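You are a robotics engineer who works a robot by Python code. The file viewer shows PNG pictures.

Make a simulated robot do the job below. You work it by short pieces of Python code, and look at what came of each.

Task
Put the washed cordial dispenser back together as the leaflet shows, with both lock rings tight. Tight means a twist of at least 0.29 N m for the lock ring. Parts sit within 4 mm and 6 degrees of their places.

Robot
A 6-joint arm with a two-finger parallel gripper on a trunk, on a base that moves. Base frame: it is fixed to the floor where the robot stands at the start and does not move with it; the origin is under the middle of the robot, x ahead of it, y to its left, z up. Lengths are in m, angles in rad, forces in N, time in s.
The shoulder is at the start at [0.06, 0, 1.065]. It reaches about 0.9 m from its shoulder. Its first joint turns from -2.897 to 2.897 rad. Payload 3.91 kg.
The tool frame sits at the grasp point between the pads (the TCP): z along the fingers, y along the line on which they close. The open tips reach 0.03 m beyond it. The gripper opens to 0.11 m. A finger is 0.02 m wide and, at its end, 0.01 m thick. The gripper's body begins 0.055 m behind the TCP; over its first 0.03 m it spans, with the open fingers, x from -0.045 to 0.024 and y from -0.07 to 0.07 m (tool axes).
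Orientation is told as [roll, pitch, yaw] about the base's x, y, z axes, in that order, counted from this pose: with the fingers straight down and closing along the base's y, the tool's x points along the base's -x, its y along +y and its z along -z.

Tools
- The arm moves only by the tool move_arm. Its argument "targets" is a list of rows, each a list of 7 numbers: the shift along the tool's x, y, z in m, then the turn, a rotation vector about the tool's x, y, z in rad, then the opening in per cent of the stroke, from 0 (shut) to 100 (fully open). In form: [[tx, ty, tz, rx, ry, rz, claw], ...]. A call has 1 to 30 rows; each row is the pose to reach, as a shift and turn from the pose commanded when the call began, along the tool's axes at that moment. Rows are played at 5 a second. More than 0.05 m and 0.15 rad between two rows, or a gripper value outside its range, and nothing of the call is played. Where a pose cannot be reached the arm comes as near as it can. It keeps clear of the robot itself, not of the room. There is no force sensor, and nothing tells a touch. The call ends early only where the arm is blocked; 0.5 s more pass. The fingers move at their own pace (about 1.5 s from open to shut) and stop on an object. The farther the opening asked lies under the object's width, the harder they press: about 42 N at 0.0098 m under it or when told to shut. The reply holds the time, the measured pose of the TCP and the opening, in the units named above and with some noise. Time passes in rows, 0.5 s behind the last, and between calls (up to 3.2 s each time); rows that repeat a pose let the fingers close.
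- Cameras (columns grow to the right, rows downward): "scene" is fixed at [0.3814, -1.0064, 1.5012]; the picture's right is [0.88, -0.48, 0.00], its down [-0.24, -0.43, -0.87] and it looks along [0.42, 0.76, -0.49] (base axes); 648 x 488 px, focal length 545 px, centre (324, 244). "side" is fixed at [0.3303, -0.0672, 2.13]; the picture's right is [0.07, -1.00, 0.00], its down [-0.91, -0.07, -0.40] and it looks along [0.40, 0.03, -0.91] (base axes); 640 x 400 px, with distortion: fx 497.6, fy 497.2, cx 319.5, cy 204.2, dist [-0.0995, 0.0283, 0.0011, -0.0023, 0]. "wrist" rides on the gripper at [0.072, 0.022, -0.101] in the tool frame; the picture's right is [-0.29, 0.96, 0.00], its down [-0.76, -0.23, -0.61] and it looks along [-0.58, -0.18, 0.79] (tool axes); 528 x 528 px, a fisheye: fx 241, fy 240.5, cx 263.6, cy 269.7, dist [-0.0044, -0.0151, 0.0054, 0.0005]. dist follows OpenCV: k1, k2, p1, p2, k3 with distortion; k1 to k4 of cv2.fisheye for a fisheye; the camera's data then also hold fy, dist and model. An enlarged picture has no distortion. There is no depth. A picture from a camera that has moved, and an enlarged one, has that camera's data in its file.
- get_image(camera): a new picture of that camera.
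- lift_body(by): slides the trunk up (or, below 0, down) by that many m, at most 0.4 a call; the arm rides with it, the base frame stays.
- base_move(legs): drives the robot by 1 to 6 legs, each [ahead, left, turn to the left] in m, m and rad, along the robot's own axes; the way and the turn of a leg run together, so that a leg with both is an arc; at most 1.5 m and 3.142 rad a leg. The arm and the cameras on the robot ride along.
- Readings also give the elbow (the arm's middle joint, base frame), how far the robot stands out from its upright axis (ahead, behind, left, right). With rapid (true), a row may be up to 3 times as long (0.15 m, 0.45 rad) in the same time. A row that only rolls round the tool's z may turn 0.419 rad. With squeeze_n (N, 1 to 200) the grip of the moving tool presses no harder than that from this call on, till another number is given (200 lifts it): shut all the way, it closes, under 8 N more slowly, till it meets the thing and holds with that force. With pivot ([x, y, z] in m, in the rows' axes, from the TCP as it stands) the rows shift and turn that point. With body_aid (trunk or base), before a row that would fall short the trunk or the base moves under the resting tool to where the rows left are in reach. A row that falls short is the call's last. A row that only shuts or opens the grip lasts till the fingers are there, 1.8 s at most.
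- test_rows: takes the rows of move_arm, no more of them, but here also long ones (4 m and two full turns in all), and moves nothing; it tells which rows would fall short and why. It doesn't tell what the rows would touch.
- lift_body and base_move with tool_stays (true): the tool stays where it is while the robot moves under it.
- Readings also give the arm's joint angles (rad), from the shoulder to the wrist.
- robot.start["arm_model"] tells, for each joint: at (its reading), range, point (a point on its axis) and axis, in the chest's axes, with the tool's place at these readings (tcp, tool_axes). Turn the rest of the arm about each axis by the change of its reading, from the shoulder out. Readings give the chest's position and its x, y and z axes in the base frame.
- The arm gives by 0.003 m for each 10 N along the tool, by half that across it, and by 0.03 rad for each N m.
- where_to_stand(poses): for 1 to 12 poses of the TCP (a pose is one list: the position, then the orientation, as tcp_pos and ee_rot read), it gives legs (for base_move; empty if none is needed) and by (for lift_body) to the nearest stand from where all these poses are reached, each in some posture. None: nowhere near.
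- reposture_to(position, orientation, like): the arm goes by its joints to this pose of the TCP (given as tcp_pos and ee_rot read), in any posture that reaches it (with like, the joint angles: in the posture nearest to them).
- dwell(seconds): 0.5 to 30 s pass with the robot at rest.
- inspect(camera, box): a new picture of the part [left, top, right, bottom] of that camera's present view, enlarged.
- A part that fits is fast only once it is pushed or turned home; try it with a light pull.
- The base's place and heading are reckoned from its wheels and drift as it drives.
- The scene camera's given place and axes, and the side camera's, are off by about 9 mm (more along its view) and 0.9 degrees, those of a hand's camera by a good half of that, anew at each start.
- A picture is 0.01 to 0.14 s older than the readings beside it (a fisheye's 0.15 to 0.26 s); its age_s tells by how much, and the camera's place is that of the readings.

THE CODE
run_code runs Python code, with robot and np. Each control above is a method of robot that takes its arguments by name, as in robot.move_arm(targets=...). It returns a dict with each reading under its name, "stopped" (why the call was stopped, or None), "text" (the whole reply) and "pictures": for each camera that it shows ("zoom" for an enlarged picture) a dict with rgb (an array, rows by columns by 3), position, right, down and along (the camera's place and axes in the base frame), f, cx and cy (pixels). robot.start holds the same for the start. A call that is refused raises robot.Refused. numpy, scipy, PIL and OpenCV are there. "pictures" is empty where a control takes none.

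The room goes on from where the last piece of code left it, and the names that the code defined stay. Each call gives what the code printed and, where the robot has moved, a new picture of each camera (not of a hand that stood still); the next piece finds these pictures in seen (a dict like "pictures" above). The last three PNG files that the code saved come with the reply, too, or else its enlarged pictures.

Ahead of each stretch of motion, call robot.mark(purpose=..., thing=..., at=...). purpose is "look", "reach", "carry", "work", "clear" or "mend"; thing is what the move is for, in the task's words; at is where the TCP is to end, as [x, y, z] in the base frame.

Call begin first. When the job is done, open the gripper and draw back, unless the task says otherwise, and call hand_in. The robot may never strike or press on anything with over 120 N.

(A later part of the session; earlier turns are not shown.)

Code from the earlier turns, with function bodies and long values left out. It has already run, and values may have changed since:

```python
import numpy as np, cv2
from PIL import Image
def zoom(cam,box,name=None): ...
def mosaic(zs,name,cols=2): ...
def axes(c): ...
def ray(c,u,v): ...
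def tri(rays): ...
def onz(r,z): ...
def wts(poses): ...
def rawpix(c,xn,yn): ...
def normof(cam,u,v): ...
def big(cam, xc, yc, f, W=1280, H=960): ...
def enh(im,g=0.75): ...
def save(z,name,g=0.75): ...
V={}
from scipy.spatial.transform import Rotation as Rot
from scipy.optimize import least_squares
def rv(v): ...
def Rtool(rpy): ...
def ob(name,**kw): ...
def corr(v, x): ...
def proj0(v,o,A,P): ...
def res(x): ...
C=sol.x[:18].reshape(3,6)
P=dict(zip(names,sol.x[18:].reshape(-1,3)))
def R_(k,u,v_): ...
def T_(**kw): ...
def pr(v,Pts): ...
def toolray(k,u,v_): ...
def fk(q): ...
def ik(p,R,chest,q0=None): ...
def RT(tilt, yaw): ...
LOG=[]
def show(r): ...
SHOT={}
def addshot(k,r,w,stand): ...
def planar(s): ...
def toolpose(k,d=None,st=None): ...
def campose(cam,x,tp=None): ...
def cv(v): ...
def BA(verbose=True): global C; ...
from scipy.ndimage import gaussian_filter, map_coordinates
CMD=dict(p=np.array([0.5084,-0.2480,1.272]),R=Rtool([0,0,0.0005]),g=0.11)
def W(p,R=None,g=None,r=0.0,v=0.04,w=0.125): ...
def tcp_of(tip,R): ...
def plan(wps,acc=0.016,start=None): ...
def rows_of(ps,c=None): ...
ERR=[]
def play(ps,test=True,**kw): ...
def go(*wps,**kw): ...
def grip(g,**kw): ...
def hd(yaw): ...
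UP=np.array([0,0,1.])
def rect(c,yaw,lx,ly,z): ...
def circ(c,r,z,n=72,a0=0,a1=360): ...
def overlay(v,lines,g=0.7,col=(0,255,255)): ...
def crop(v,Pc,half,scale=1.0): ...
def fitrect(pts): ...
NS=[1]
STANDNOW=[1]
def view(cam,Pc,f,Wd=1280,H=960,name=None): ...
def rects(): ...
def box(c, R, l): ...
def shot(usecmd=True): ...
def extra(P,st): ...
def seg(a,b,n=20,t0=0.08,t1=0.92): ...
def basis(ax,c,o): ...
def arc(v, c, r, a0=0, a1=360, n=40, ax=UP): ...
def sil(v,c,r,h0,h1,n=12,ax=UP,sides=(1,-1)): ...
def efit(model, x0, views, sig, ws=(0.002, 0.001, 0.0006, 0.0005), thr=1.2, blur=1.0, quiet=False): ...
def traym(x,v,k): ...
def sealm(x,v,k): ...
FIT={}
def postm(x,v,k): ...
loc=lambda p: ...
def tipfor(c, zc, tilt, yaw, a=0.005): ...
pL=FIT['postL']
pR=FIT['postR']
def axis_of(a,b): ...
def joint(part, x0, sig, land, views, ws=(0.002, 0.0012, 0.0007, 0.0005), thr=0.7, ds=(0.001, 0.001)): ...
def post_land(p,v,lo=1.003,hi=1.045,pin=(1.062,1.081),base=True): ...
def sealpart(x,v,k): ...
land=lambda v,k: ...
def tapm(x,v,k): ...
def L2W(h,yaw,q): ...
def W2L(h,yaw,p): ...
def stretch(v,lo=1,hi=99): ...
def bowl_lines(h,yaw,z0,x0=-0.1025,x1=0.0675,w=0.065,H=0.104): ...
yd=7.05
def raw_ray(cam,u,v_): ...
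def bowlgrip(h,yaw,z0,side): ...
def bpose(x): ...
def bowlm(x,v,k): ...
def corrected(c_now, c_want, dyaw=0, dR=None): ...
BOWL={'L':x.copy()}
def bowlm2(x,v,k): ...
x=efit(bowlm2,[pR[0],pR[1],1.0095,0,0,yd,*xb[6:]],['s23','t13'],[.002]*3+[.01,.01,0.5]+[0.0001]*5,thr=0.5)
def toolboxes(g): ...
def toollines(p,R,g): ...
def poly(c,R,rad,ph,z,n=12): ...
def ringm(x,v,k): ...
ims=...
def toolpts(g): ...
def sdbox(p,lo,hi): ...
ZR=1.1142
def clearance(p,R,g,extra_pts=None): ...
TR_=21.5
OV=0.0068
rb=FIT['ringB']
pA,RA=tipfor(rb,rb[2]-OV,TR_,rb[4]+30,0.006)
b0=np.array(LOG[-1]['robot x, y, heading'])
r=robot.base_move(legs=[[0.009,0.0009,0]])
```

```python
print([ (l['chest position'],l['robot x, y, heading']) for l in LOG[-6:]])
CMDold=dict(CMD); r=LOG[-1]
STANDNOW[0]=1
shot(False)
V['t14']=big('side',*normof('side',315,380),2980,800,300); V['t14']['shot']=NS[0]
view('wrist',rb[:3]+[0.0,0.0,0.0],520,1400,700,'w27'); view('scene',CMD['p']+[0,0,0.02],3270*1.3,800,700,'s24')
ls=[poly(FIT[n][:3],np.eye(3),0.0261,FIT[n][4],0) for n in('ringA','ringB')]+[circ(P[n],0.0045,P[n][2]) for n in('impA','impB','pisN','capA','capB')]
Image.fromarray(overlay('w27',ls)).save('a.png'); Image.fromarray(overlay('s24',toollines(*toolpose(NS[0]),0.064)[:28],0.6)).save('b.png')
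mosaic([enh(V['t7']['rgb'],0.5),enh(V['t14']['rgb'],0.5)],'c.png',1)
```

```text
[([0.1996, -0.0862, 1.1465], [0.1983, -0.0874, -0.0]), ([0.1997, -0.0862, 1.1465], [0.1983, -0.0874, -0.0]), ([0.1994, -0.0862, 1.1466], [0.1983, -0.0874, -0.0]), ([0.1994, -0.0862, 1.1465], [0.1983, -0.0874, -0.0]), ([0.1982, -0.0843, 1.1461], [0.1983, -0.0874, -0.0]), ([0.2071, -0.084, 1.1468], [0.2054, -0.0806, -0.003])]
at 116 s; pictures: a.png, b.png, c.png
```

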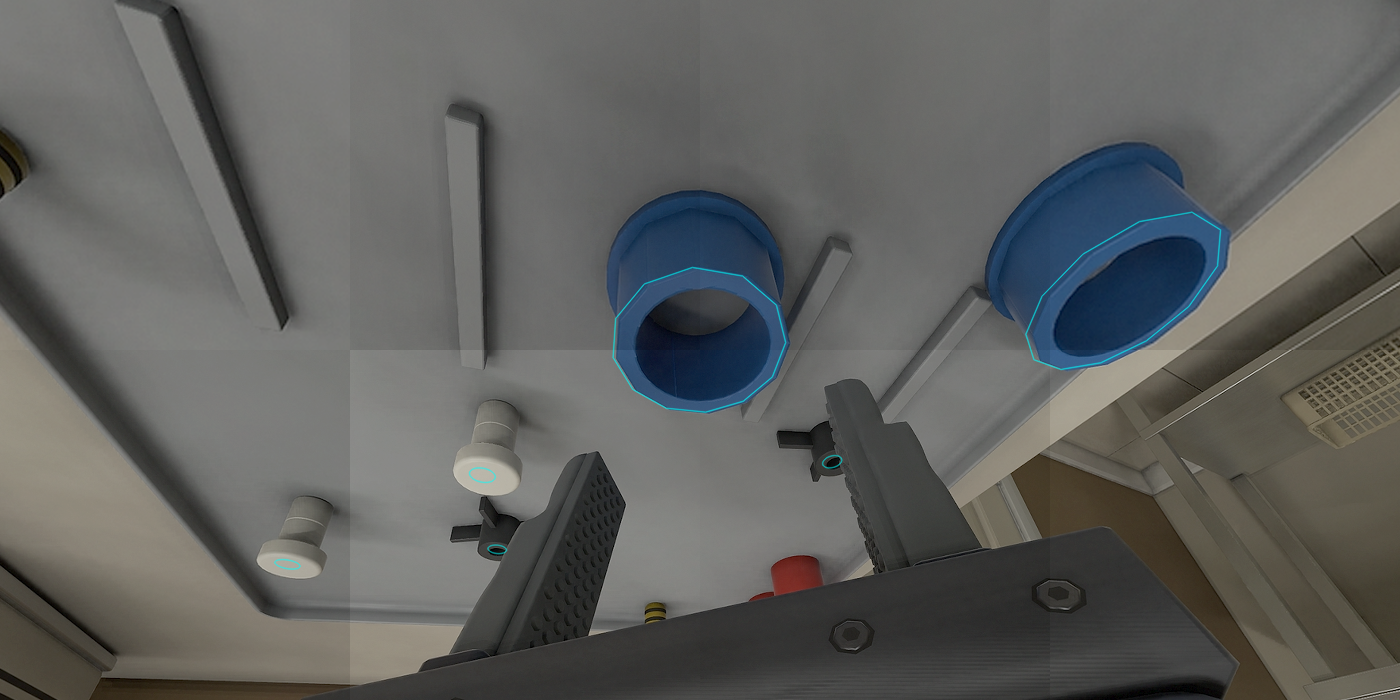

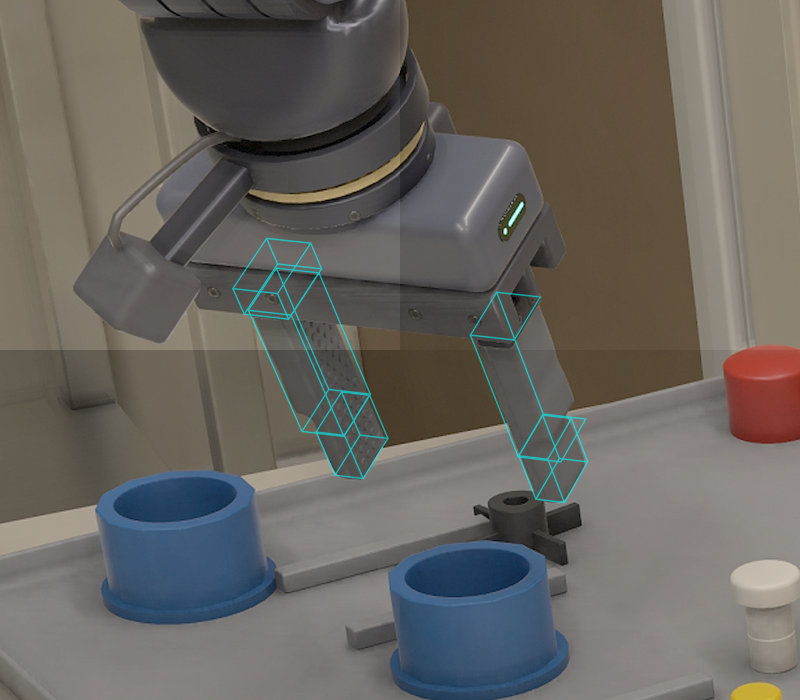

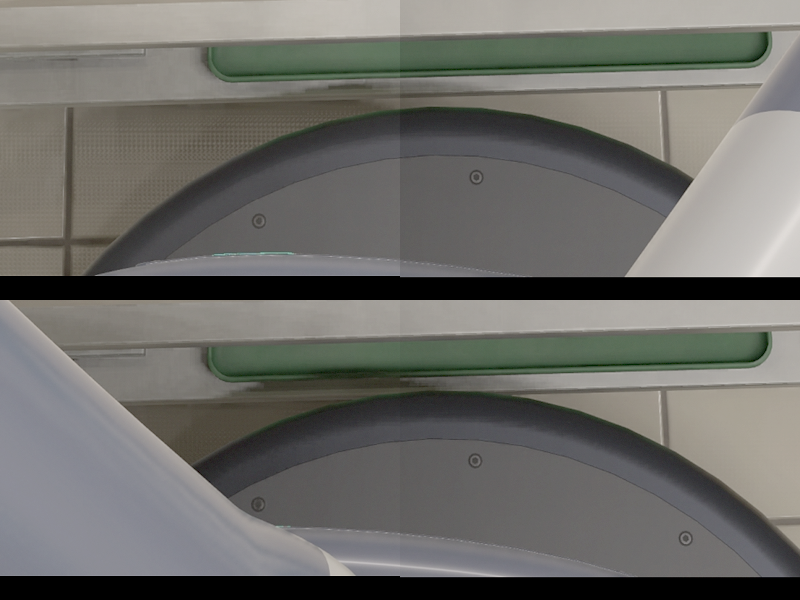

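```python
CMD['p']=CMD['p']+[0.009,0.0009,0]
SHOT[NS[0]]['p']=CMD['p'].copy()
def ringland(c,ph,v): 
    q=poly(np.array(c),np.eye(3),0.0261,ph,0); return np.concatenate([seg(q[i],q[i+1],5,0.15,0.85) for i in range(12)]+[arc(v,c,0.0207,0,360,40),arc(v,np.array(c)-0.0348*UP,0.03,-70,70,24)])
joint(None,[],[],lambda v,k: np.concatenate([ringland(FIT[n][:3],FIT[n][4],v) for n in('ringA','ringB')]),['w27'],ws=(0.003,0.002,0.001,0.0006))
e=joint.d[3:].copy()
go(W(pA-e,RA,v=0.015)); grip(0,squeeze_n=18)
pD,RD=tipfor(pL,1.0478-OV,TR_,12.5,0.006); pD+=[0,-0.001,0.001]
cring=lambda dz: np.array([pL[0],pL[1],1.0128+dz])
def lean(p,R,pivot,deg,yaw):
    Q=rv(-np.radians(deg)*hd(yaw+90)); return pivot+Q@(p-pivot),Q@R
robot.mark(purpose='carry',thing='lock ring',at=pD.tolist())
p1,R1=lean(pD+0.084*UP,RD,cring(0.084+0.017),4,12.5)
p2,R2=lean(pD+0.122*UP-0.075*hd(12.5),RD,cring(0.122+0.017)-0.075*hd(12.5),3,12.5)
go(W(CMD['p']+0.14*UP,r=0.1),W([0.80,0.15,1.185],RT(TR_+1,25),r=0.08),W(p2,R2,r=0.03,v=0.03),W(p1+0.012*UP,R1,r=0.012,v=0.02),W(pD+0.048*UP,RD,v=0.012))
shot(); c0=cring(0.048+0.035)
view('wrist',c0-0.035*UP,1000,1000,900,'w28'); view('scene',c0,3270*1.4,900,800,'s25')
ls=[poly(c0,np.eye(3),0.0261,12.5,0),circ(c0,0.0207,c0[2]),circ(c0,0.03,c0[2]-0.035),circ(pL,0.0175,1.0545)]
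mosaic([overlay('w28',ls),overlay('s25',ls)],'a.png')
```

```text
w27 n 245 / 248 med|e| mm 0.07
 tool error mrad,mm [-4.65  2.72  0.63  1.32  0.19 -2.39]
n 4 t 117.0 tcp [0.6113, 0.376, 0.9135] err mm [-0.3  0.4 -1.3] mrad [-2.  4. -4.] open 0.0637 q [-0.94  1.    1.38 -0.07  0.39  0.13] chest z 1.1468
n 1 t 117.9 tcp [0.6111, 0.3761, 0.9136] err mm [-0.5  0.5 -1.2] mrad [-7.  5. -6.] open 0.0515 q [-0.94  1.    1.38 -0.07  0.4   0.13] chest z 1.1468
n 26 t 123.7 tcp [0.9964, 0.0733, 1.1198] err mm [ 0.1 -1.6 -1.8] mrad [-3.  6. -9.] open 0.0516 q [-0.22  1.23  0.2  -0.    1.34  0.  ] chest z 1.1467
at 124 s; pictures: scene, wrist, side, a.png
```

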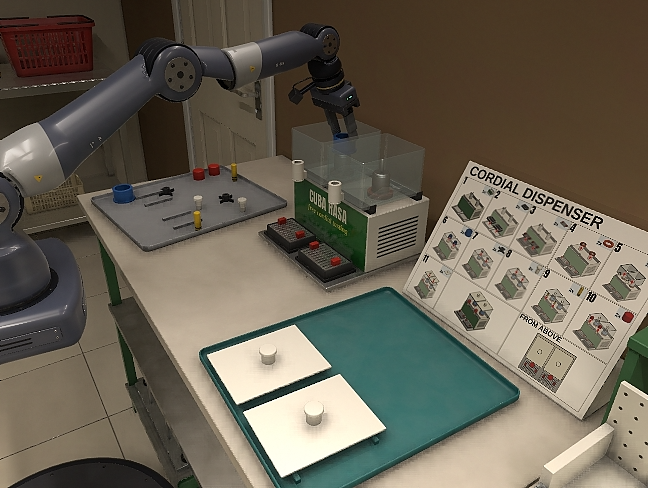

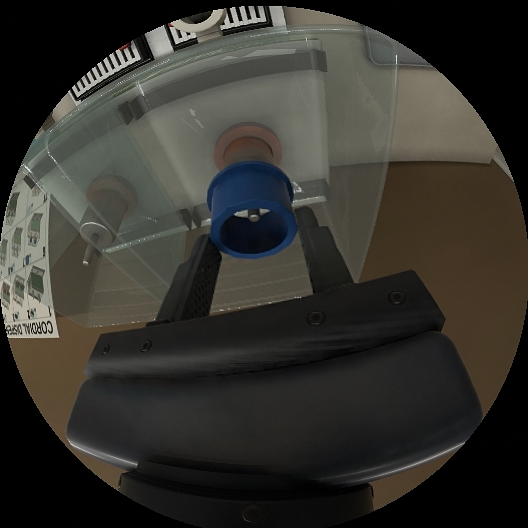

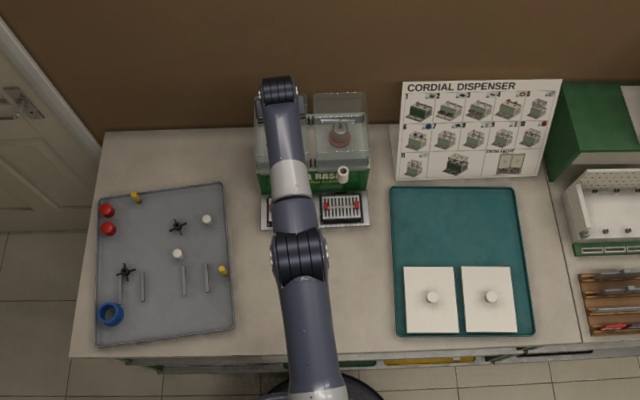

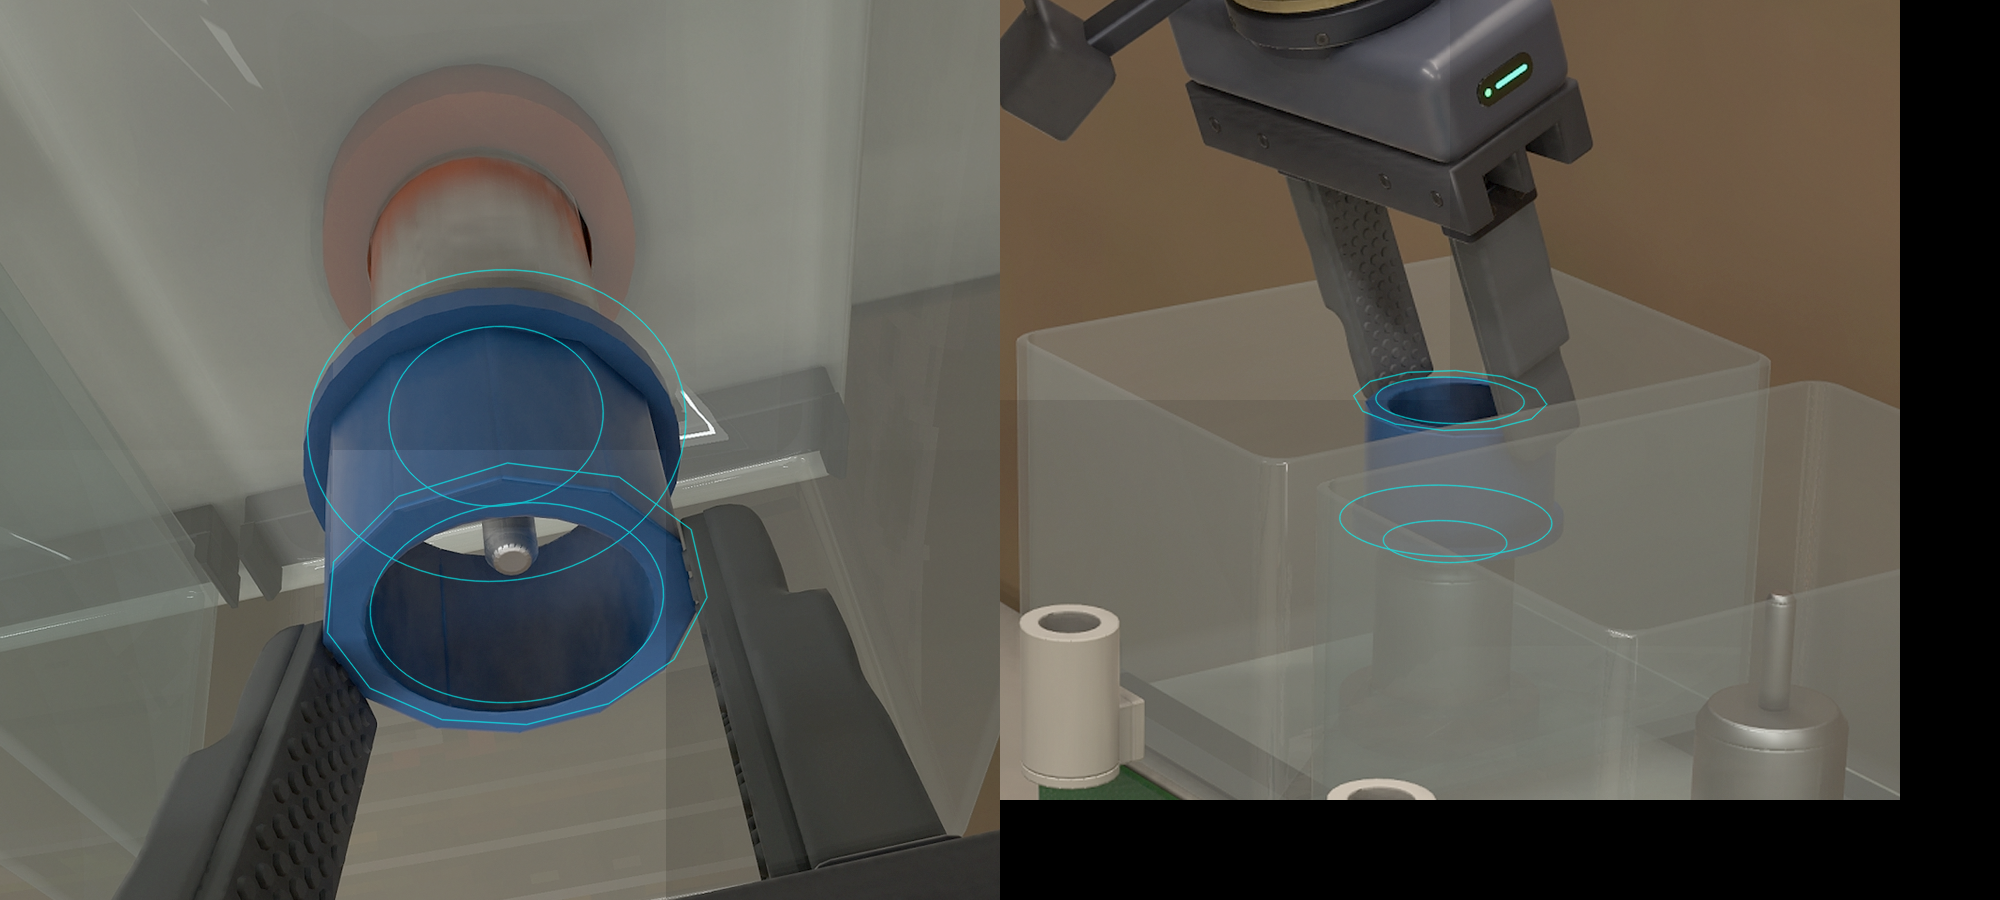

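```python
dl=rv(RA.T@np.array([-0.002,0.004,-0.004]))
pnew=(pA-e)+RA@dl@RA.T@(CMD['p']-(pA-e)); print('re-anchored by',(pnew-CMD['p'])*1000,'reading',(np.array(LOG[-1]['tcp_pos'])-pnew)*1000)
CMD['p']=pnew; CMD['R']=CMD['R']@dl; SHOT[NS[0]]['p']=0.6*CMD['p']+0.4*np.array(LOG[-1]['tcp_pos'])
SEAL={'L':np.array([pL[0],pL[1],1.0087]),'R':np.array([pR[0],pR[1],1.0087])}
def ringpart(x,v,k):
    c=x[:3]; ax=axis_of(x[3],x[4]); Rr=Rot.align_vectors([ax],[UP])[0].as_matrix(); q=poly(c,Rr,0.0261,x[5],0); qb=poly(c,Rr,0.0261,x[5],-0.029)
    if v['cam']=='wrist':
        return np.concatenate([seg(q[i],q[i+1],5,0.15,0.85) for i in (10,11,0,1,3,4,5,6,7,9)]+[arc(v,c,0.0207,0,360,40,ax),arc(v,c-0.0348*ax,0.03,-70,70,24,ax)])
    u=pr(v,q)[:,0]; iL,iR=u.argmin(),u.argmax()
    return np.concatenate([arc(v,c,0.0207,-170,10,24,ax),seg(q[iL],qb[iL],14),seg(q[iR],qb[iR],6,0.6,0.95),sil(v,c,0.03,-0.034,-0.032,4,ax),arc(v,c-0.0348*ax,0.03,-80,80,20,ax)])
def landR(v,k,main,other):
    if k==main[0]: p=main[1]; return np.concatenate([sil(v,[p[0],p[1],0],0.02,1.013,1.022,8),sil(v,[p[0],p[1],0],0.004,1.078,1.082,6),arc(v,[p[0],p[1],1.0835],0.0038,100,260,12)])
    p=other; return post_land(p,v,lo=1.015,base=False)
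view('wrist',[pR[0],pR[1],1.04],700,700,700,'w29')
x=joint(ringpart,[c0[0]+0.002,c0[1]-0.0015,c0[2]-0.001,0,0,12.5],[.002]*3+[.03]*2+[2],lambda v,k: landR(v,k,('w28',pL),pR),['w28','w29','s25'],thr=0.5); 
ax=axis_of(x[3],x[4]); print(x,((x[:3]-0.035*ax)[:2]-pL[:2])*1000); mosaic(efit.ims,'a.png',3)
```

```text
re-anchored by [-0.3796 -1.1253 -0.9355] reading [ 0.4686 -0.5032 -0.8421]
  w28 n 154 / 154 med|e| mm 0.04
  w29 n 48 / 162 med|e| mm 0.06
  s25 n 67 / 72 med|e| mm 0.09
 tool error mrad,mm [ 0.23 -0.28  2.41  0.96  0.73 -0.78]
[ 1.0043  0.0758  1.094   0.0001  0.0045 12.0439] [ 3.1362 -1.375 ]
at 124 s; pictures: a.png
```

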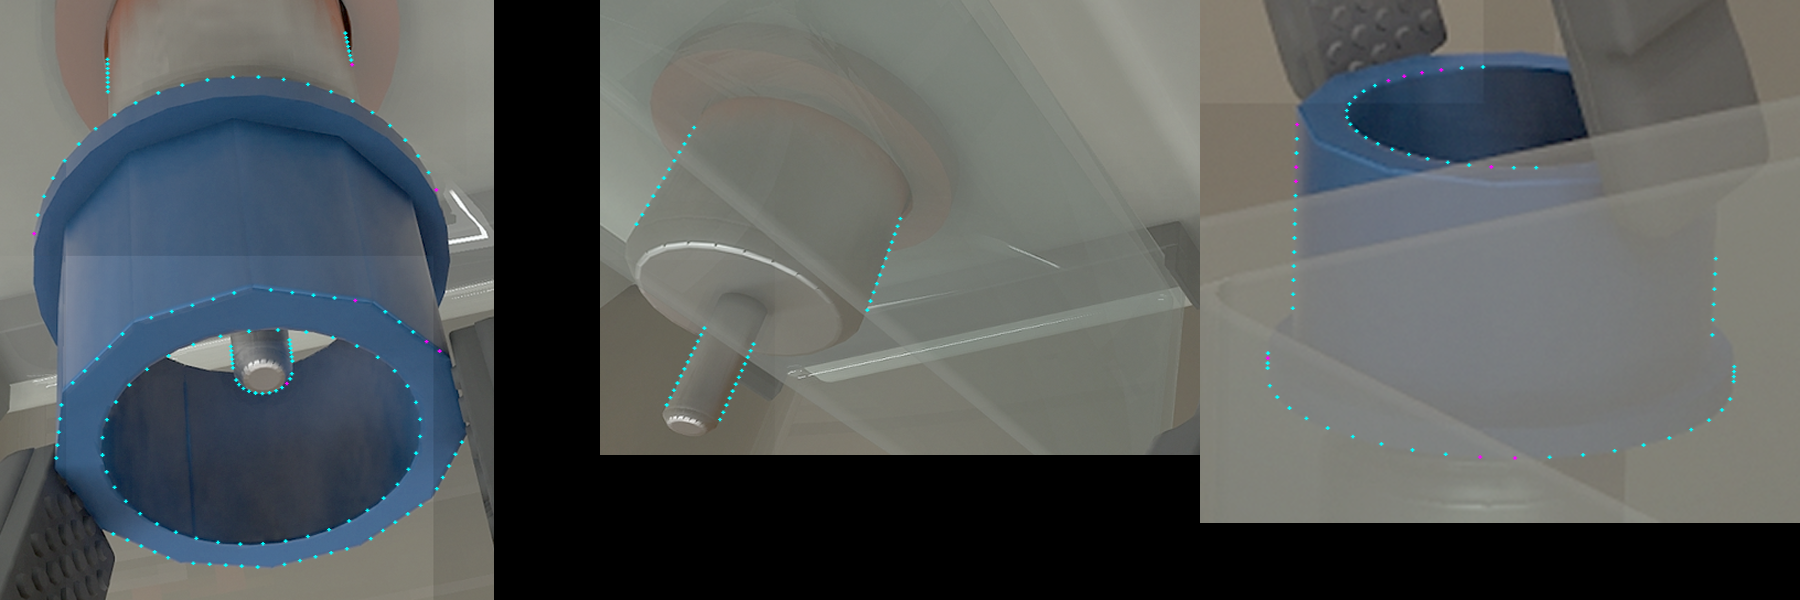

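```python
def true_tool():
    p,R=toolpose(NS[0]); return p+joint.d[3:],rv(joint.d[:3])@R
pt,Rt_=true_tool(); corner=pt+Rt_@[0.01,0,0.03]; print('overlap',x[2]-corner[2],'a',(pt+Rt_@[0,0,0.03]-x[:3])@hd(12),'true-cmd',(pt-CMD['p'])*1000)
cb=x[:3]-0.035*ax; p0,R1=corrected(cb,[pL[0],pL[1],cb[2]]); zb=cb[2]
go(W(p0-0.002*UP,R1,r=0.002,v=0.004),W(p0-0.015*UP,v=0.006))
assert ERR[-1][2]<2
go(W(p0-(zb-1.0200)*UP,v=0.008))
RING=dict(p0=p0.copy(),R=R1.copy(),zb=zb)
shot(False); c0=cring(0.0072+0.035)
def ringmeasure(h,zt,ph,tag,save_=True):
    c0=np.array([h[0],h[1],zt]); view('scene',c0-0.01*UP,3270*1.6,600,520,'s'+tag); view('wrist',c0-0.005*UP,900,800,800,'w'+tag)
    if save_: mosaic([enh(V['w'+tag]['rgb'],0.6),enh(V['s'+tag]['rgb'],0.6)],'a.png')
ringmeasure(pL,c0[2],12,'30')
```

```text
overlap 0.00606903902850231 a 0.0034298861138201955 true-cmd [ 1.1431  0.5268 -1.1191]
n 4 t 124.7 tcp [0.9933, 0.075, 1.1062] err mm [ 0.5 -0.2  0.6] mrad [-4.  1. -5.] open 0.0516 q [-0.22  1.21  0.28 -0.    1.28  0.01] chest z 1.1467
n 4 t 126.0 tcp [0.9933, 0.0746, 1.0788] err mm [ 0.5 -0.6 -2.8] mrad [-6.  1. -6.] open 0.0518 q [-0.22  1.22  0.34 -0.01  1.21  0.01] chest z 1.1467
at 126 s; pictures: scene, wrist, side, a.png
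```

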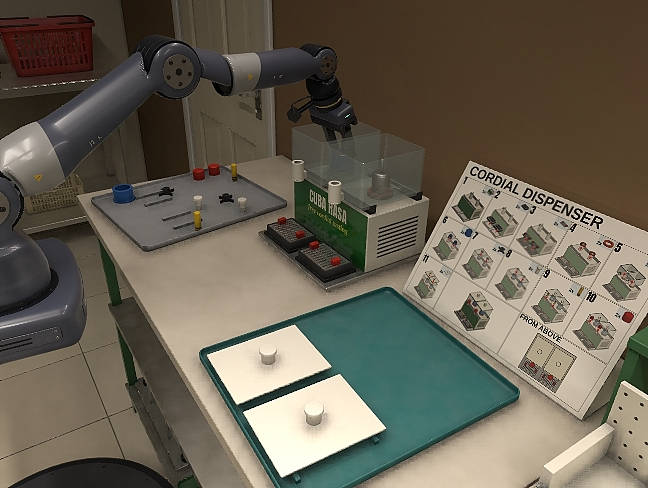

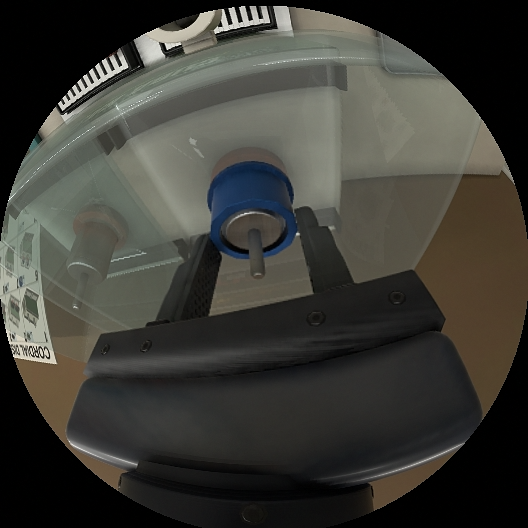

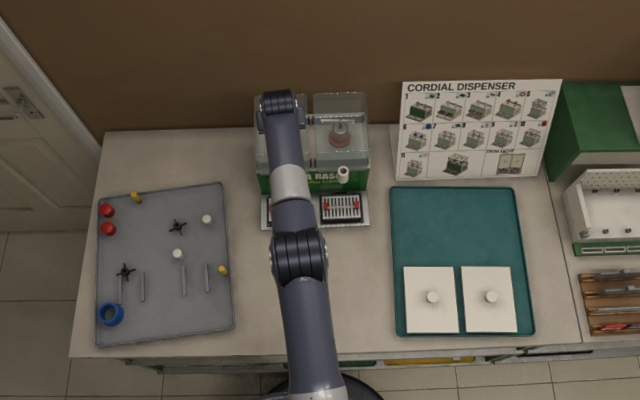

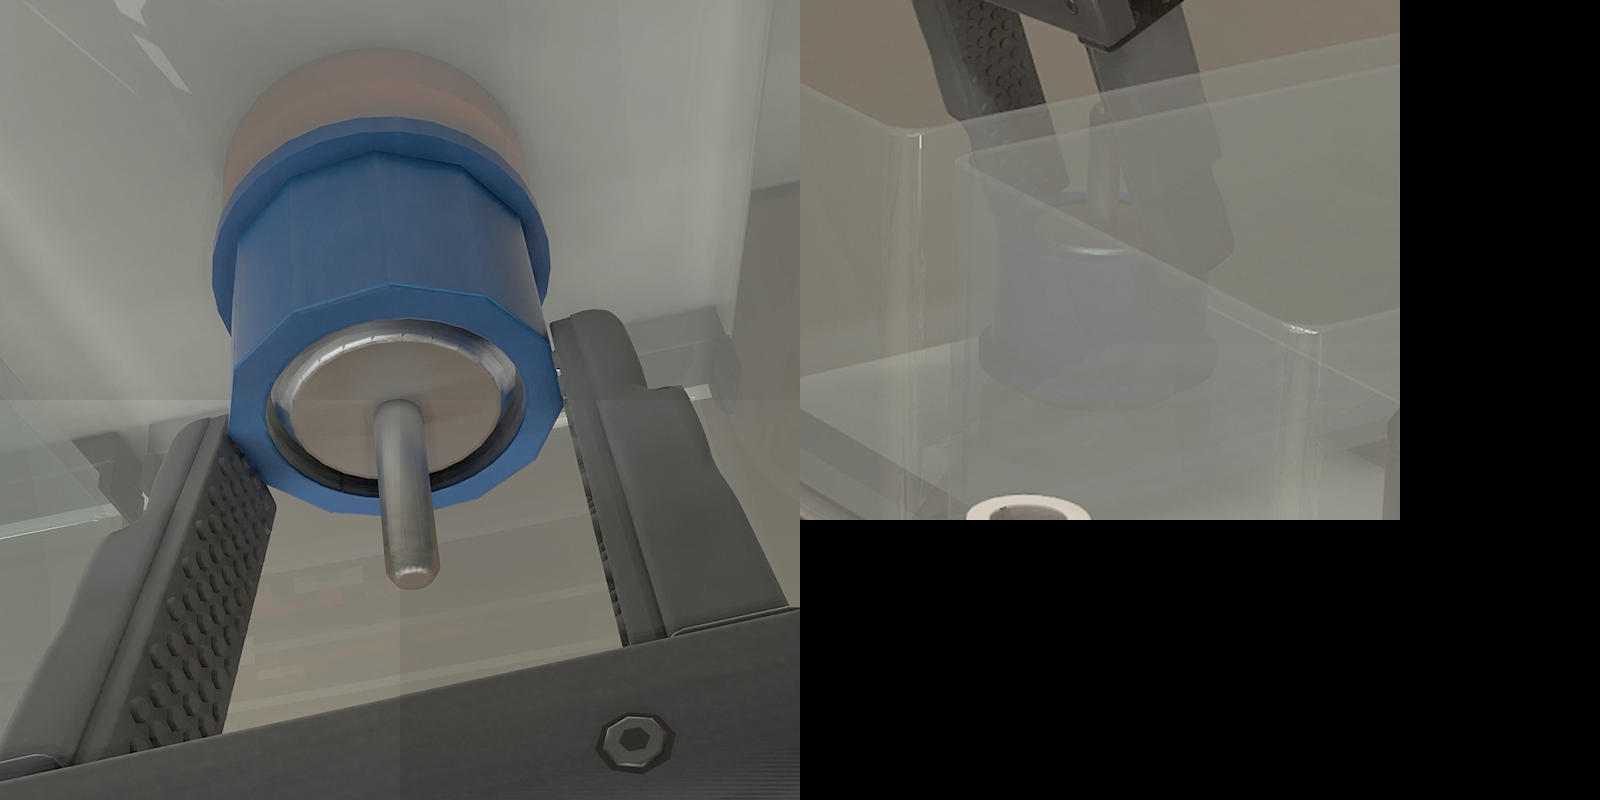

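```python
def ringon(h,zt,ph,tag,quiet=False):
    def part(x,v,k):
        c=np.array([h[0]+x[0],h[1]+x[1],x[2]]); q=poly(c,np.eye(3),0.0261,x[3],0)
        a0=np.degrees(np.arctan2(*(v['position']-c)[1::-1]))
        idx=[i for i in range(12) if abs((ph+30*(i+1)-a0+180)%360-180)<65 or abs((ph+30*(i+1)-a0+180)%360-180)>125]
        L=[seg(q[i],q[i+1],6,0.15,0.85) for i in idx]+[arc(v,c,0.0207,-60,60,20),arc(v,c-0.0348*UP,0.03,-70,70,24)]
        p=np.array([h[0],h[1],0]); L+=[arc(v,p+x[5]*UP,x[4],60,160,14),arc(v,p+x[5]*UP,x[4],200,300,14)]
        return np.concatenate(L)
    land=lambda v,k: np.concatenate([sil(v,[h[0],h[1],0],0.004,1.060,1.081,14),arc(v,[h[0],h[1],1.0835],0.0038,110,250,12),arc(v,[h[0],h[1],0.9989],0.0289,-60,60,20)])
    y=joint(part,[0,0,zt,ph,0.0172,1.0545],[.0003,.0003,.003,4,0.0003,0.0002],land,['w'+tag],thr=0.4,ws=(0.0025,0.0015,0.001,0.0006,0.0005),ds=(0.002,0.0015))
    pt,Rt_=true_tool(); corner=pt+Rt_@[0.01,0,0.03]; hl=(pt+Rt_@[0.0232,0,-0.055])[2]
    print(' ring',y,'overlap %.1f'%((y[2]-corner[2])*1000),'housing over rim %.1f'%((hl-ZR)*1000),'true-cmd',((pt-CMD['p'])*1000).round(2)); return y
y=ringon(pL,1.055,12,'30'); mosaic(efit.ims,'a.png',1)
```

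```text
w30 n 180 / 180 med|e| mm 0.06
 tool error mrad,mm [-0.16 18.33 -0.01  1.89  0.63 -0.71]
 ring [ 0.0016 -0.      1.0529 12.0863  0.0165  1.0535] overlap 5.8 housing over rim 8.2 true-cmd [ 3.05  0.37 -2.93]
at 126 s; pictures: a.png
```

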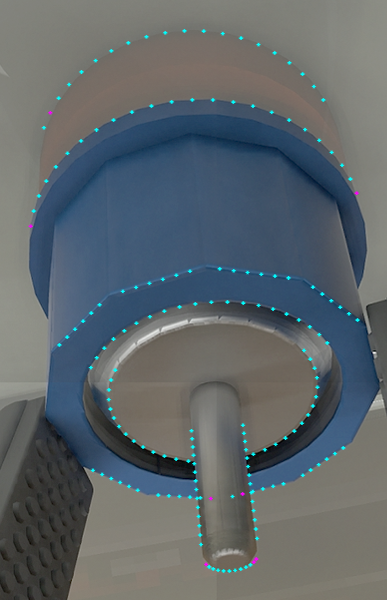

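```python
for h in(pL,pR):
    print(efit(lambda x,v,k: np.concatenate([arc(v,[h[0],h[1],x[1]],x[0],100,160,14),arc(v,[h[0],h[1],x[1]],x[0],200,260,14),arc(v,[h[0],h[1],x[2]],0.003,140,220,8)]),[0.0168,1.0545,1.0845],['s2','t2'],[.001]*3,thr=0.5,ws=(0.001,0.0006,0.0005)))
def ringon(h,zt,ph,tag):
    def part(x,v,k):
        c=np.array([h[0]+x[0],h[1]+x[1],x[2]]); q=poly(c,np.eye(3),0.0261,x[3],0)
        a0=np.degrees(np.arctan2(*(v['position']-c)[1::-1]))
        idx=[i for i in range(12) if abs((ph+30*(i+1)-a0+180)%360-180)<65 or abs((ph+30*(i+1)-a0+180)%360-180)>125]
        return np.concatenate([seg(q[i],q[i+1],6,0.15,0.85) for i in idx]+[arc(v,c,0.0207,-60,60,20),arc(v,c-0.0348*UP,0.03,-70,70,24)])
    p=np.array([h[0],h[1],0])
    land=lambda v,k: np.concatenate([sil(v,p,0.004,1.060,1.081,14),arc(v,p+1.0835*UP,0.0038,110,250,12),arc(v,p+PT[1]*UP,PT[0],60,160,20),arc(v,p+PT[1]*UP,PT[0],200,300,20)])
    y=joint(part,[0,0,zt,ph],[.00005,.00005,.003,4],land,['w'+tag],thr=0.4,ws=(0.0025,0.0015,0.001,0.0006,0.0005),ds=(0.0001,0.001))
    pt,Rt_=true_tool(); corner=pt+Rt_@[0.01,0,0.03]; hl=(pt+Rt_@[0.0232,0,-0.055])[2]
    print(' ring',y,'overlap %.1f'%((y[2]-corner[2])*1000),'housing over rim %.1f'%((hl-ZR)*1000),'true-cmd',((pt-CMD['p'])*1000).round(2)); return y
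PT=[0.0168,1.0545]
y=ringon(pL,1.055,12,'30'); mosaic(efit.ims,'a.png',1)
```

```text
s2 n 34 / 36 med|e| mm 0.10
  t2 n 28 / 36 med|e| mm 0.14
[0.0162 1.0542 1.0848]
  s2 n 34 / 36 med|e| mm 0.02
  t2 n 28 / 36 med|e| mm 0.20
[0.016  1.0542 1.0847]
  w30 n 164 / 172 med|e| mm 0.11
 tool error mrad,mm [ 0.01 -0.   -0.    1.2   0.74  0.4 ]
 ring [-0.      0.0001  1.0554 12.5617] overlap 7.2 housing over rim 8.5 true-cmd [ 2.36  0.48 -1.82]
at 126 s; pictures: a.png
```

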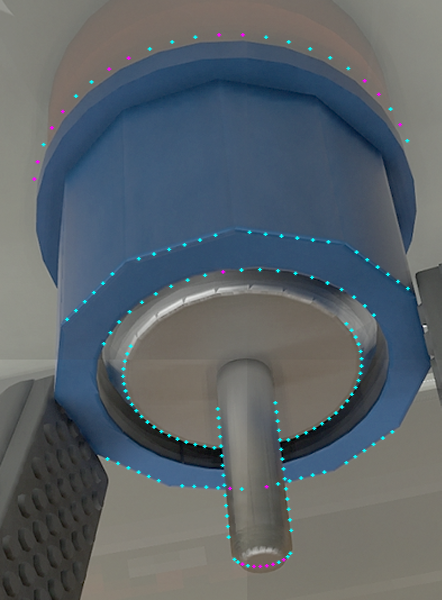

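```python
PT=[0.0162,1.0542]
def ringon(h,zt,ph,tag):
    def part(x,v,k):
        c=np.array([h[0]+x[0],h[1]+x[1],x[2]]); ax=axis_of(x[4],x[5]); q=poly(c,Rot.align_vectors([ax],[UP])[0].as_matrix(),0.0261,x[3],0)
        a0=np.degrees(np.arctan2(*(v['position']-c)[1::-1]))
        idx=[i for i in range(12) if abs((ph+30*(i+1)-a0+180)%360-180)<65 or abs((ph+30*(i+1)-a0+180)%360-180)>125]
        return np.concatenate([seg(q[i],q[i+1],6,0.15,0.85) for i in idx]+[arc(v,c,0.0207,-60,60,20,ax),arc(v,c-0.0348*ax,0.03,-80,80,30,ax)])
    p=np.array([h[0],h[1],0])
    land=lambda v,k: np.concatenate([sil(v,p,0.004,1.060,1.081,14),arc(v,p+1.0847*UP,0.003,130,230,8),arc(v,p+PT[1]*UP,PT[0],60,160,20),arc(v,p+PT[1]*UP,PT[0],200,300,20),arc(v,p+PT[1]*UP,0.004,-70,70,10)])
    y=joint(part,[0,0,zt,ph,0,0],[.0002,.0002,.003,4,.01,.01],land,['w'+tag],thr=0.4,ws=(0.0025,0.0015,0.001,0.0006,0.0005),ds=(0.0002,0.001))
    pt,Rt_=true_tool(); corner=pt+Rt_@[0.01,0,0.03]; hl=(pt+Rt_@[0.0232,0,-0.055])[2]
    print(' ring dx,dy %.2f %.2f top %.4f phase %.1f tilt %.3f %.3f'%(y[0]*1000,y[1]*1000,*y[2:]),'overlap %.1f'%((y[2]-corner[2])*1000),'housing over rim %.1f'%((hl-ZR)*1000),'true-cmd',((pt-CMD['p'])*1000).round(2)); return y
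y=ringon(pL,1.055,12,'30'); mosaic(efit.ims,'a.png',1)
```

```text
w30 n 180 / 184 med|e| mm 0.04
 tool error mrad,mm [-0.01 -0.   -0.    3.44  0.67 -2.09]
 ring dx,dy 3.65 0.01 top 1.0516 phase 12.0 tilt -0.019 0.003 overlap 5.9 housing over rim 6.1 true-cmd [ 4.6   0.41 -4.31]
at 126 s; pictures: a.png
```

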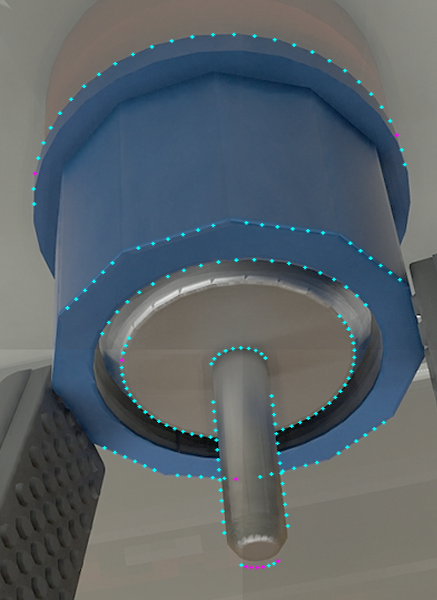

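```python
import inspect as _i
_ls=least_squares
def efit(model,x0,views,sig,ws=(0.002,0.001,0.0006,0.0005),thr=1.2,blur=1.0,quiet=False,soft=2.0):
    x0=np.array(x0,float); x=x0.copy(); sig=np.array(sig,float); vs={k:cv(V[k]) for k in views}
    ims={k:gaussian_filter(enh(v['rgb'],0.6).astype(np.float32),(blur,blur,0)) for k,v in vs.items()}
    for w in ws:
        M={}
        for k,v in vs.items():
            s=model(x,v,k); a=pr(v,s[:,0]); t=pr(v,s[:,1])-a; t/=np.linalg.norm(t,axis=1,keepdims=True); nn=np.stack([-t[:,1],t[:,0]],1)
            mpp=np.median((s[:,0]-v['position'])@v['along'])/v['f']; wp=max(w/mpp,2.0); o=np.linspace(-wp-1,wp+1,int(8*wp)+9)
            prof=0
            for dt in(-1.5,0,1.5):
                q=a[:,None]+o[None,:,None]*nn[:,None]+dt*t[:,None]-0.5
                prof=prof+np.stack([map_coordinates(ims[k][...,c_],[q[...,1],q[...,0]],order=1,mode='nearest') for c_ in range(3)],-1)/3
            g=gaussian_filter(np.linalg.norm(np.gradient(prof,o,axis=1),axis=2),(0,2)); gw=g*np.exp(-0.5*(o/(1.3*wp))**2)
            pk=np.zeros_like(g,bool); pk[:,1:-1]=(g[:,1:-1]>=g[:,:-2])&(g[:,1:-1]>=g[:,2:]); i=np.argmax(gw*pk,1); st=g[np.arange(len(a)),i]
            ok=(st>thr)&pk[np.arange(len(a)),i]&(a[:,0]>3)&(a[:,1]>3)&(a[:,0]<v['rgb'].shape[1]-3)&(a[:,1]<v['rgb'].shape[0]-3)
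            M[k]=(a+o[i][:,None]*nn,nn,ok,max(0.6,0.00012/mpp),mpp)
        sc=max(1.0,w/0.0006)
        def f(x):
            e=np.concatenate([(((pr(vs[k],model(x,vs[k],k)[:,0])-M[k][0])*M[k][1]).sum(1)/M[k][3])[M[k][2]] for k in vs])
            return np.r_[np.sign(e)*sc*np.sqrt(np.log1p((e/sc)**2))/soft,(x-x0)/sig]
        x=_ls(f,x,x_scale=np.minimum(sig,0.001),max_nfev=30).x
    outs=[]
    for k,v in vs.items():
        a=pr(v,model(x,v,k)[:,0]); m,nn,ok,_,mpp=M[k]; e=((a-m)*nn).sum(1)*mpp*1000
        if not quiet: print(' ',k,'n',ok.sum(),'/',len(ok),'med|e| mm %.2f'%np.median(np.abs(e[ok])))
        lo=np.maximum(a.min(0)-30,0); hi=np.minimum(a.max(0)+30,v['rgb'].shape[1::-1]); lo=lo.astype(int); hi=hi.astype(int); s_=min(600/(hi-lo).max(),4)
        im=cv2.resize(enh(v['rgb'][lo[1]:hi[1],lo[0]:hi[0]],0.6),None,fx=s_,fy=s_,interpolation=cv2.INTER_CUBIC)
        for p_,good in zip((a-lo)*s_-0.5,ok&(np.abs(e)<0.35)): cv2.circle(im,tuple(np.round(p_*16).astype(int).tolist()),20,(0,255,255) if good else (255,0,255),-1,cv2.LINE_AA,4)
        outs.append(im)
    efit.ims=outs; return x
def handedges(v,p,R):
    # housing's lower edges and near end, as the scene camera sees them
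    Wp=lambda *q: p+R@np.array(q)
    return np.concatenate([seg(Wp(.0229,.056,-.0552),Wp(.0229,-.056,-.0552),16),seg(Wp(.0229,.0562,-.0552),Wp(.0229,.0562,-.074),6,.2,.9),seg(Wp(-.0229,-.0562,-.0552),Wp(-.0229,-.0562,-.074),6,.2,.9)])
def ringon(h,zt,ph,tag):
    tp,tR=toolpose(NS[0]); view('scene',tp+tR@[0,0,-0.06],3270*1.3,700,450,'h'+tag); p=np.array([h[0],h[1],0])
    def m(X,v,k):
        x=X[6:]
        if v['cam']=='scene': return handedges(v,tp+X[3:6],rv(X[:3])@tR)
        c=np.array([h[0]+x[0],h[1]+x[1],x[2]]); ax=axis_of(x[4],x[5]); q=poly(c,Rot.align_vectors([ax],[UP])[0].as_matrix(),0.0261,x[3],0)
        a0=np.degrees(np.arctan2(*(v['position']-c)[1::-1]))
        idx=[i for i in range(12) if abs((ph+30*(i+1)-a0+180)%360-180)<65 or abs((ph+30*(i+1)-a0+180)%360-180)>125]
        s=np.concatenate([seg(q[i],q[i+1],6,0.15,0.85) for i in idx]+[arc(v,c,0.0207,-60,60,20,ax),arc(v,c-0.0348*ax,0.03,-80,80,30,ax),
            sil(v,p,0.004,1.060,1.081,14),arc(v,p+1.0542*UP,x[6],60,160,16),arc(v,p+1.0542*UP,x[6],200,300,16),arc(v,p+1.0542*UP,0.004,-70,70,10)])
        return (s-tp-X[3:6])@rv(X[:3])+tp
    X=efit(m,[0]*6+[0,0,zt,ph,0,0,0.0167],['w'+tag,'h'+tag],[0.001]*6+[.0003,.0003,.003,4,.01,.01,0.0003],thr=0.4,ws=(0.0025,0.0015,0.001,0.0006,0.0005),quiet=True); y=X[6:]; joint.d=X[:6]
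    pt,Rt_=true_tool(); corner=pt+Rt_@[0.01,0,0.03]; hl=(pt+Rt_@[0.0232,0,-0.055])[2]
    print(' ring dx,dy %.2f %.2f top %.4f phase %.1f tilt %.3f %.3f pr %.4f'%(y[0]*1000,y[1]*1000,*y[2:]),'overlap %.1f'%((y[2]-corner[2])*1000),'housing over rim %.1f'%((hl-ZR)*1000),'true-cmd',((pt-CMD['p'])*1000).round(2)); return y
y=ringon(pL,1.055,12,'30'); mosaic(efit.ims,'a.png',2)
```

```text
ring dx,dy 0.39 0.07 top 1.0545 phase 12.0 tilt -0.018 0.002 pr 0.0167 overlap 6.0 housing over rim 8.9 true-cmd [ 1.41  0.46 -1.51]
at 126 s; pictures: a.png
```

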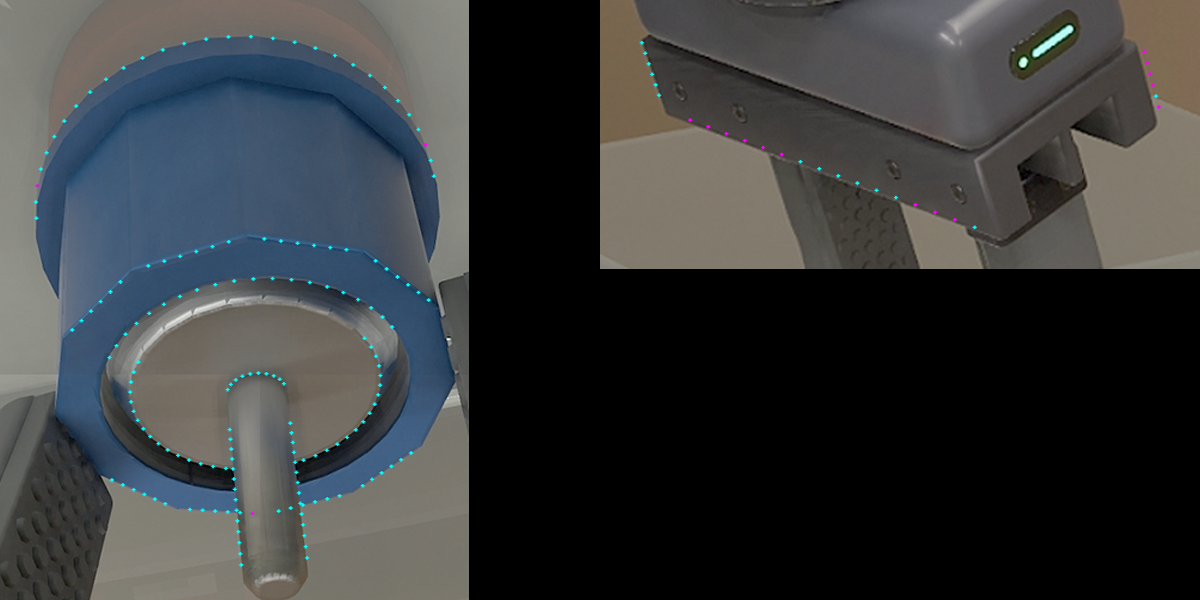

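```python
def twist_rows(piv,a1,dz=0.0,step=7.5,g=None,p=None,R=None):
    p=CMD['p'] if p is None else p; R=CMD['R'] if R is None else R; n=max(2,int(np.ceil(abs(a1)/step))+1)
    wts_=np.ones(n); wts_[0]=wts_[-1]=0.5; s=np.cumsum(wts_)/wts_.sum(); out=[]
    for t in s:
        Q=rv([0,0,np.radians(a1*t)]); out.append((piv+Q@(p-piv)+dz*t*UP,Q@R,CMD['g'] if g is None else g))
    return out
PIV=np.array([pL[0]+0.0004,pL[1],1.05])-[0.0014,0.0005,0]
robot.mark(purpose='work',thing='lock ring',at=(CMD['p']-0.007*UP).tolist())
ps=twist_rows(PIV,28,-0.003); ps=[(p-0.0003*hd(12),R,g) for p,R,g in ps]; p,R,g=ps[-1]
ps+=[(p-0.0025*UP,R,g),(p-0.0048*UP,R,g)]
play(ps); shot(False); ringmeasure(pL,1.05,40,'31',False); y=ringon(pL,1.049,40,'31'); mosaic(efit.ims,'a.png',2)
```

```text
n 7 t 127.6 tcp [0.9947, 0.0705, 1.079] err mm [ 0.7 -1.3  5.2] mrad [-2. -7. 13.] open 0.0525 q [-0.16  1.28  0.22  0.2   1.32 -0.58] chest z 1.1467
 ring dx,dy 0.13 0.30 top 1.0490 phase 41.5 tilt -0.025 -0.013 pr 0.0168 overlap 2.0 housing over rim 7.1 true-cmd [ 0.61 -0.52  4.76]
at 128 s; pictures: scene, wrist, side, a.png
```

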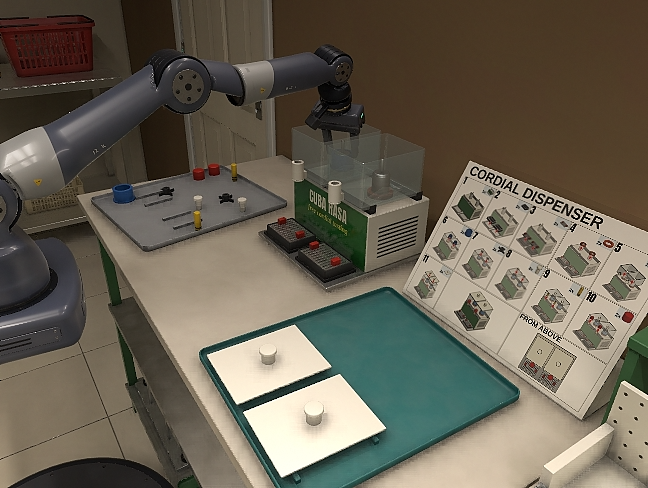

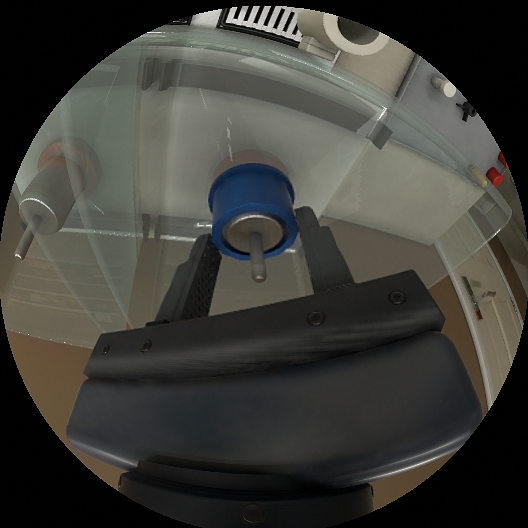

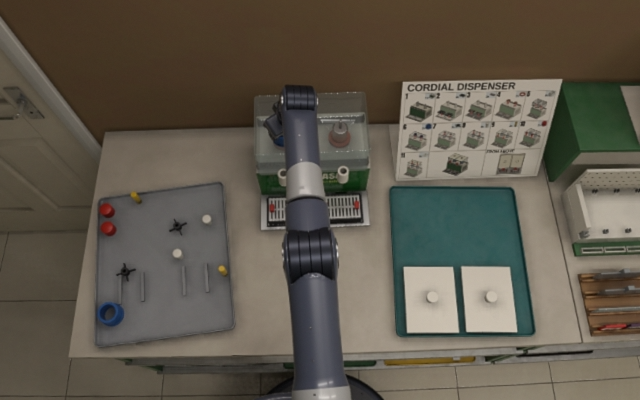

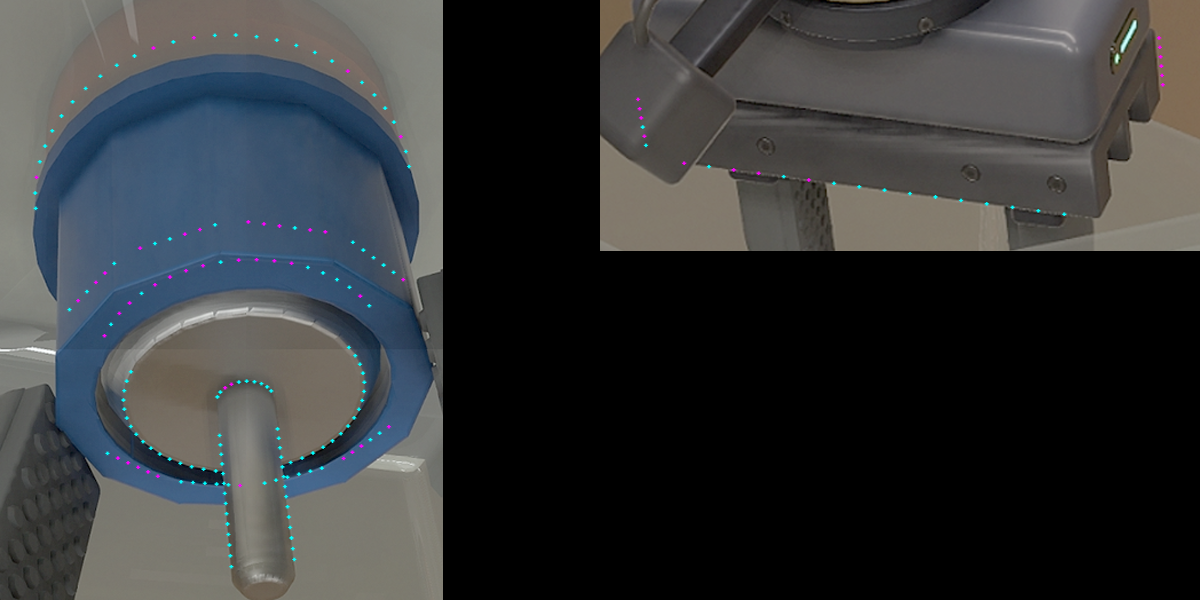

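```python
y=ringon(pL,1.054,40,'31'); mosaic(efit.ims,'a.png',2)
```

```text
ring dx,dy 0.31 0.27 top 1.0537 phase 44.7 tilt 0.001 -0.003 pr 0.0169 overlap 6.5 housing over rim 7.2 true-cmd [ 0.4  -0.63  4.92]
at 128 s; pictures: a.png
```

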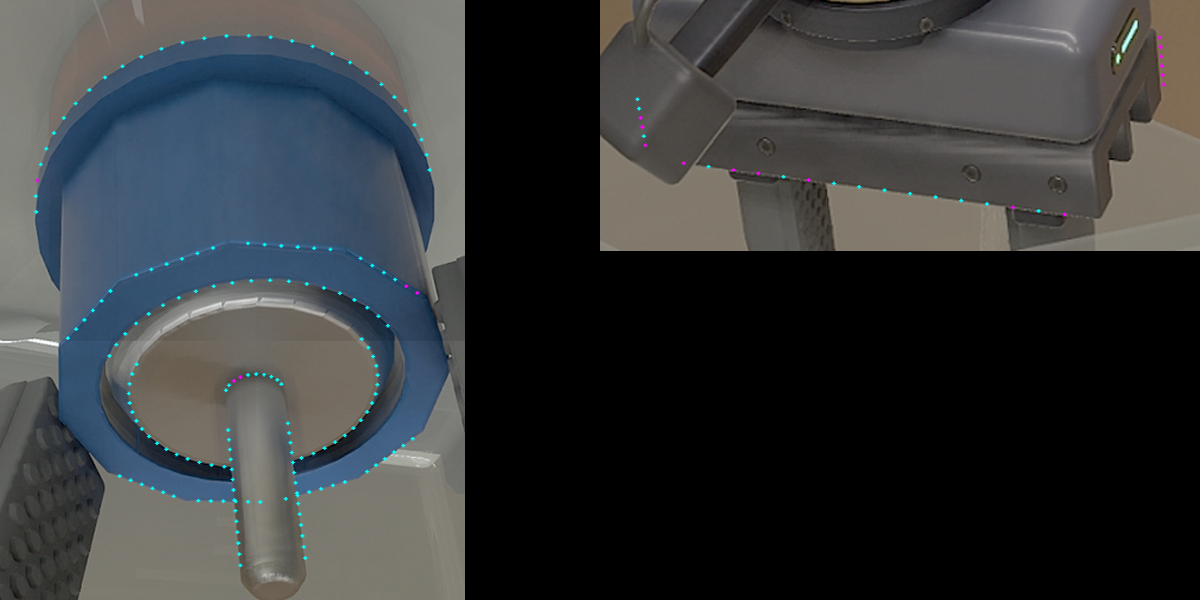

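```python
p=CMD['p']+0.004*UP
play([(p,CMD['R'],0)]+twist_rows(PIV,-58,0,p=p)); shot(False); ringmeasure(pL,1.053,-18,'32',False); y=ringon(pL,1.053,-16,'32'); mosaic(efit.ims,'a.png',2)
```

```text
n 10 t 129.9 tcp [0.9921, 0.0785, 1.0788] err mm [-0.8 -0.8  1. ] mrad [-6.  1.  7.] open 0.052 q [-0.28  1.3   0.2  -0.21  1.34  0.6 ] chest z 1.1464
 ring dx,dy 0.19 0.03 top 1.0536 phase -14.1 tilt 0.004 0.003 pr 0.0169 overlap 7.2 housing over rim 6.7 true-cmd [-0.25  0.47  0.17]
at 130 s; pictures: scene, wrist, side, a.png
```

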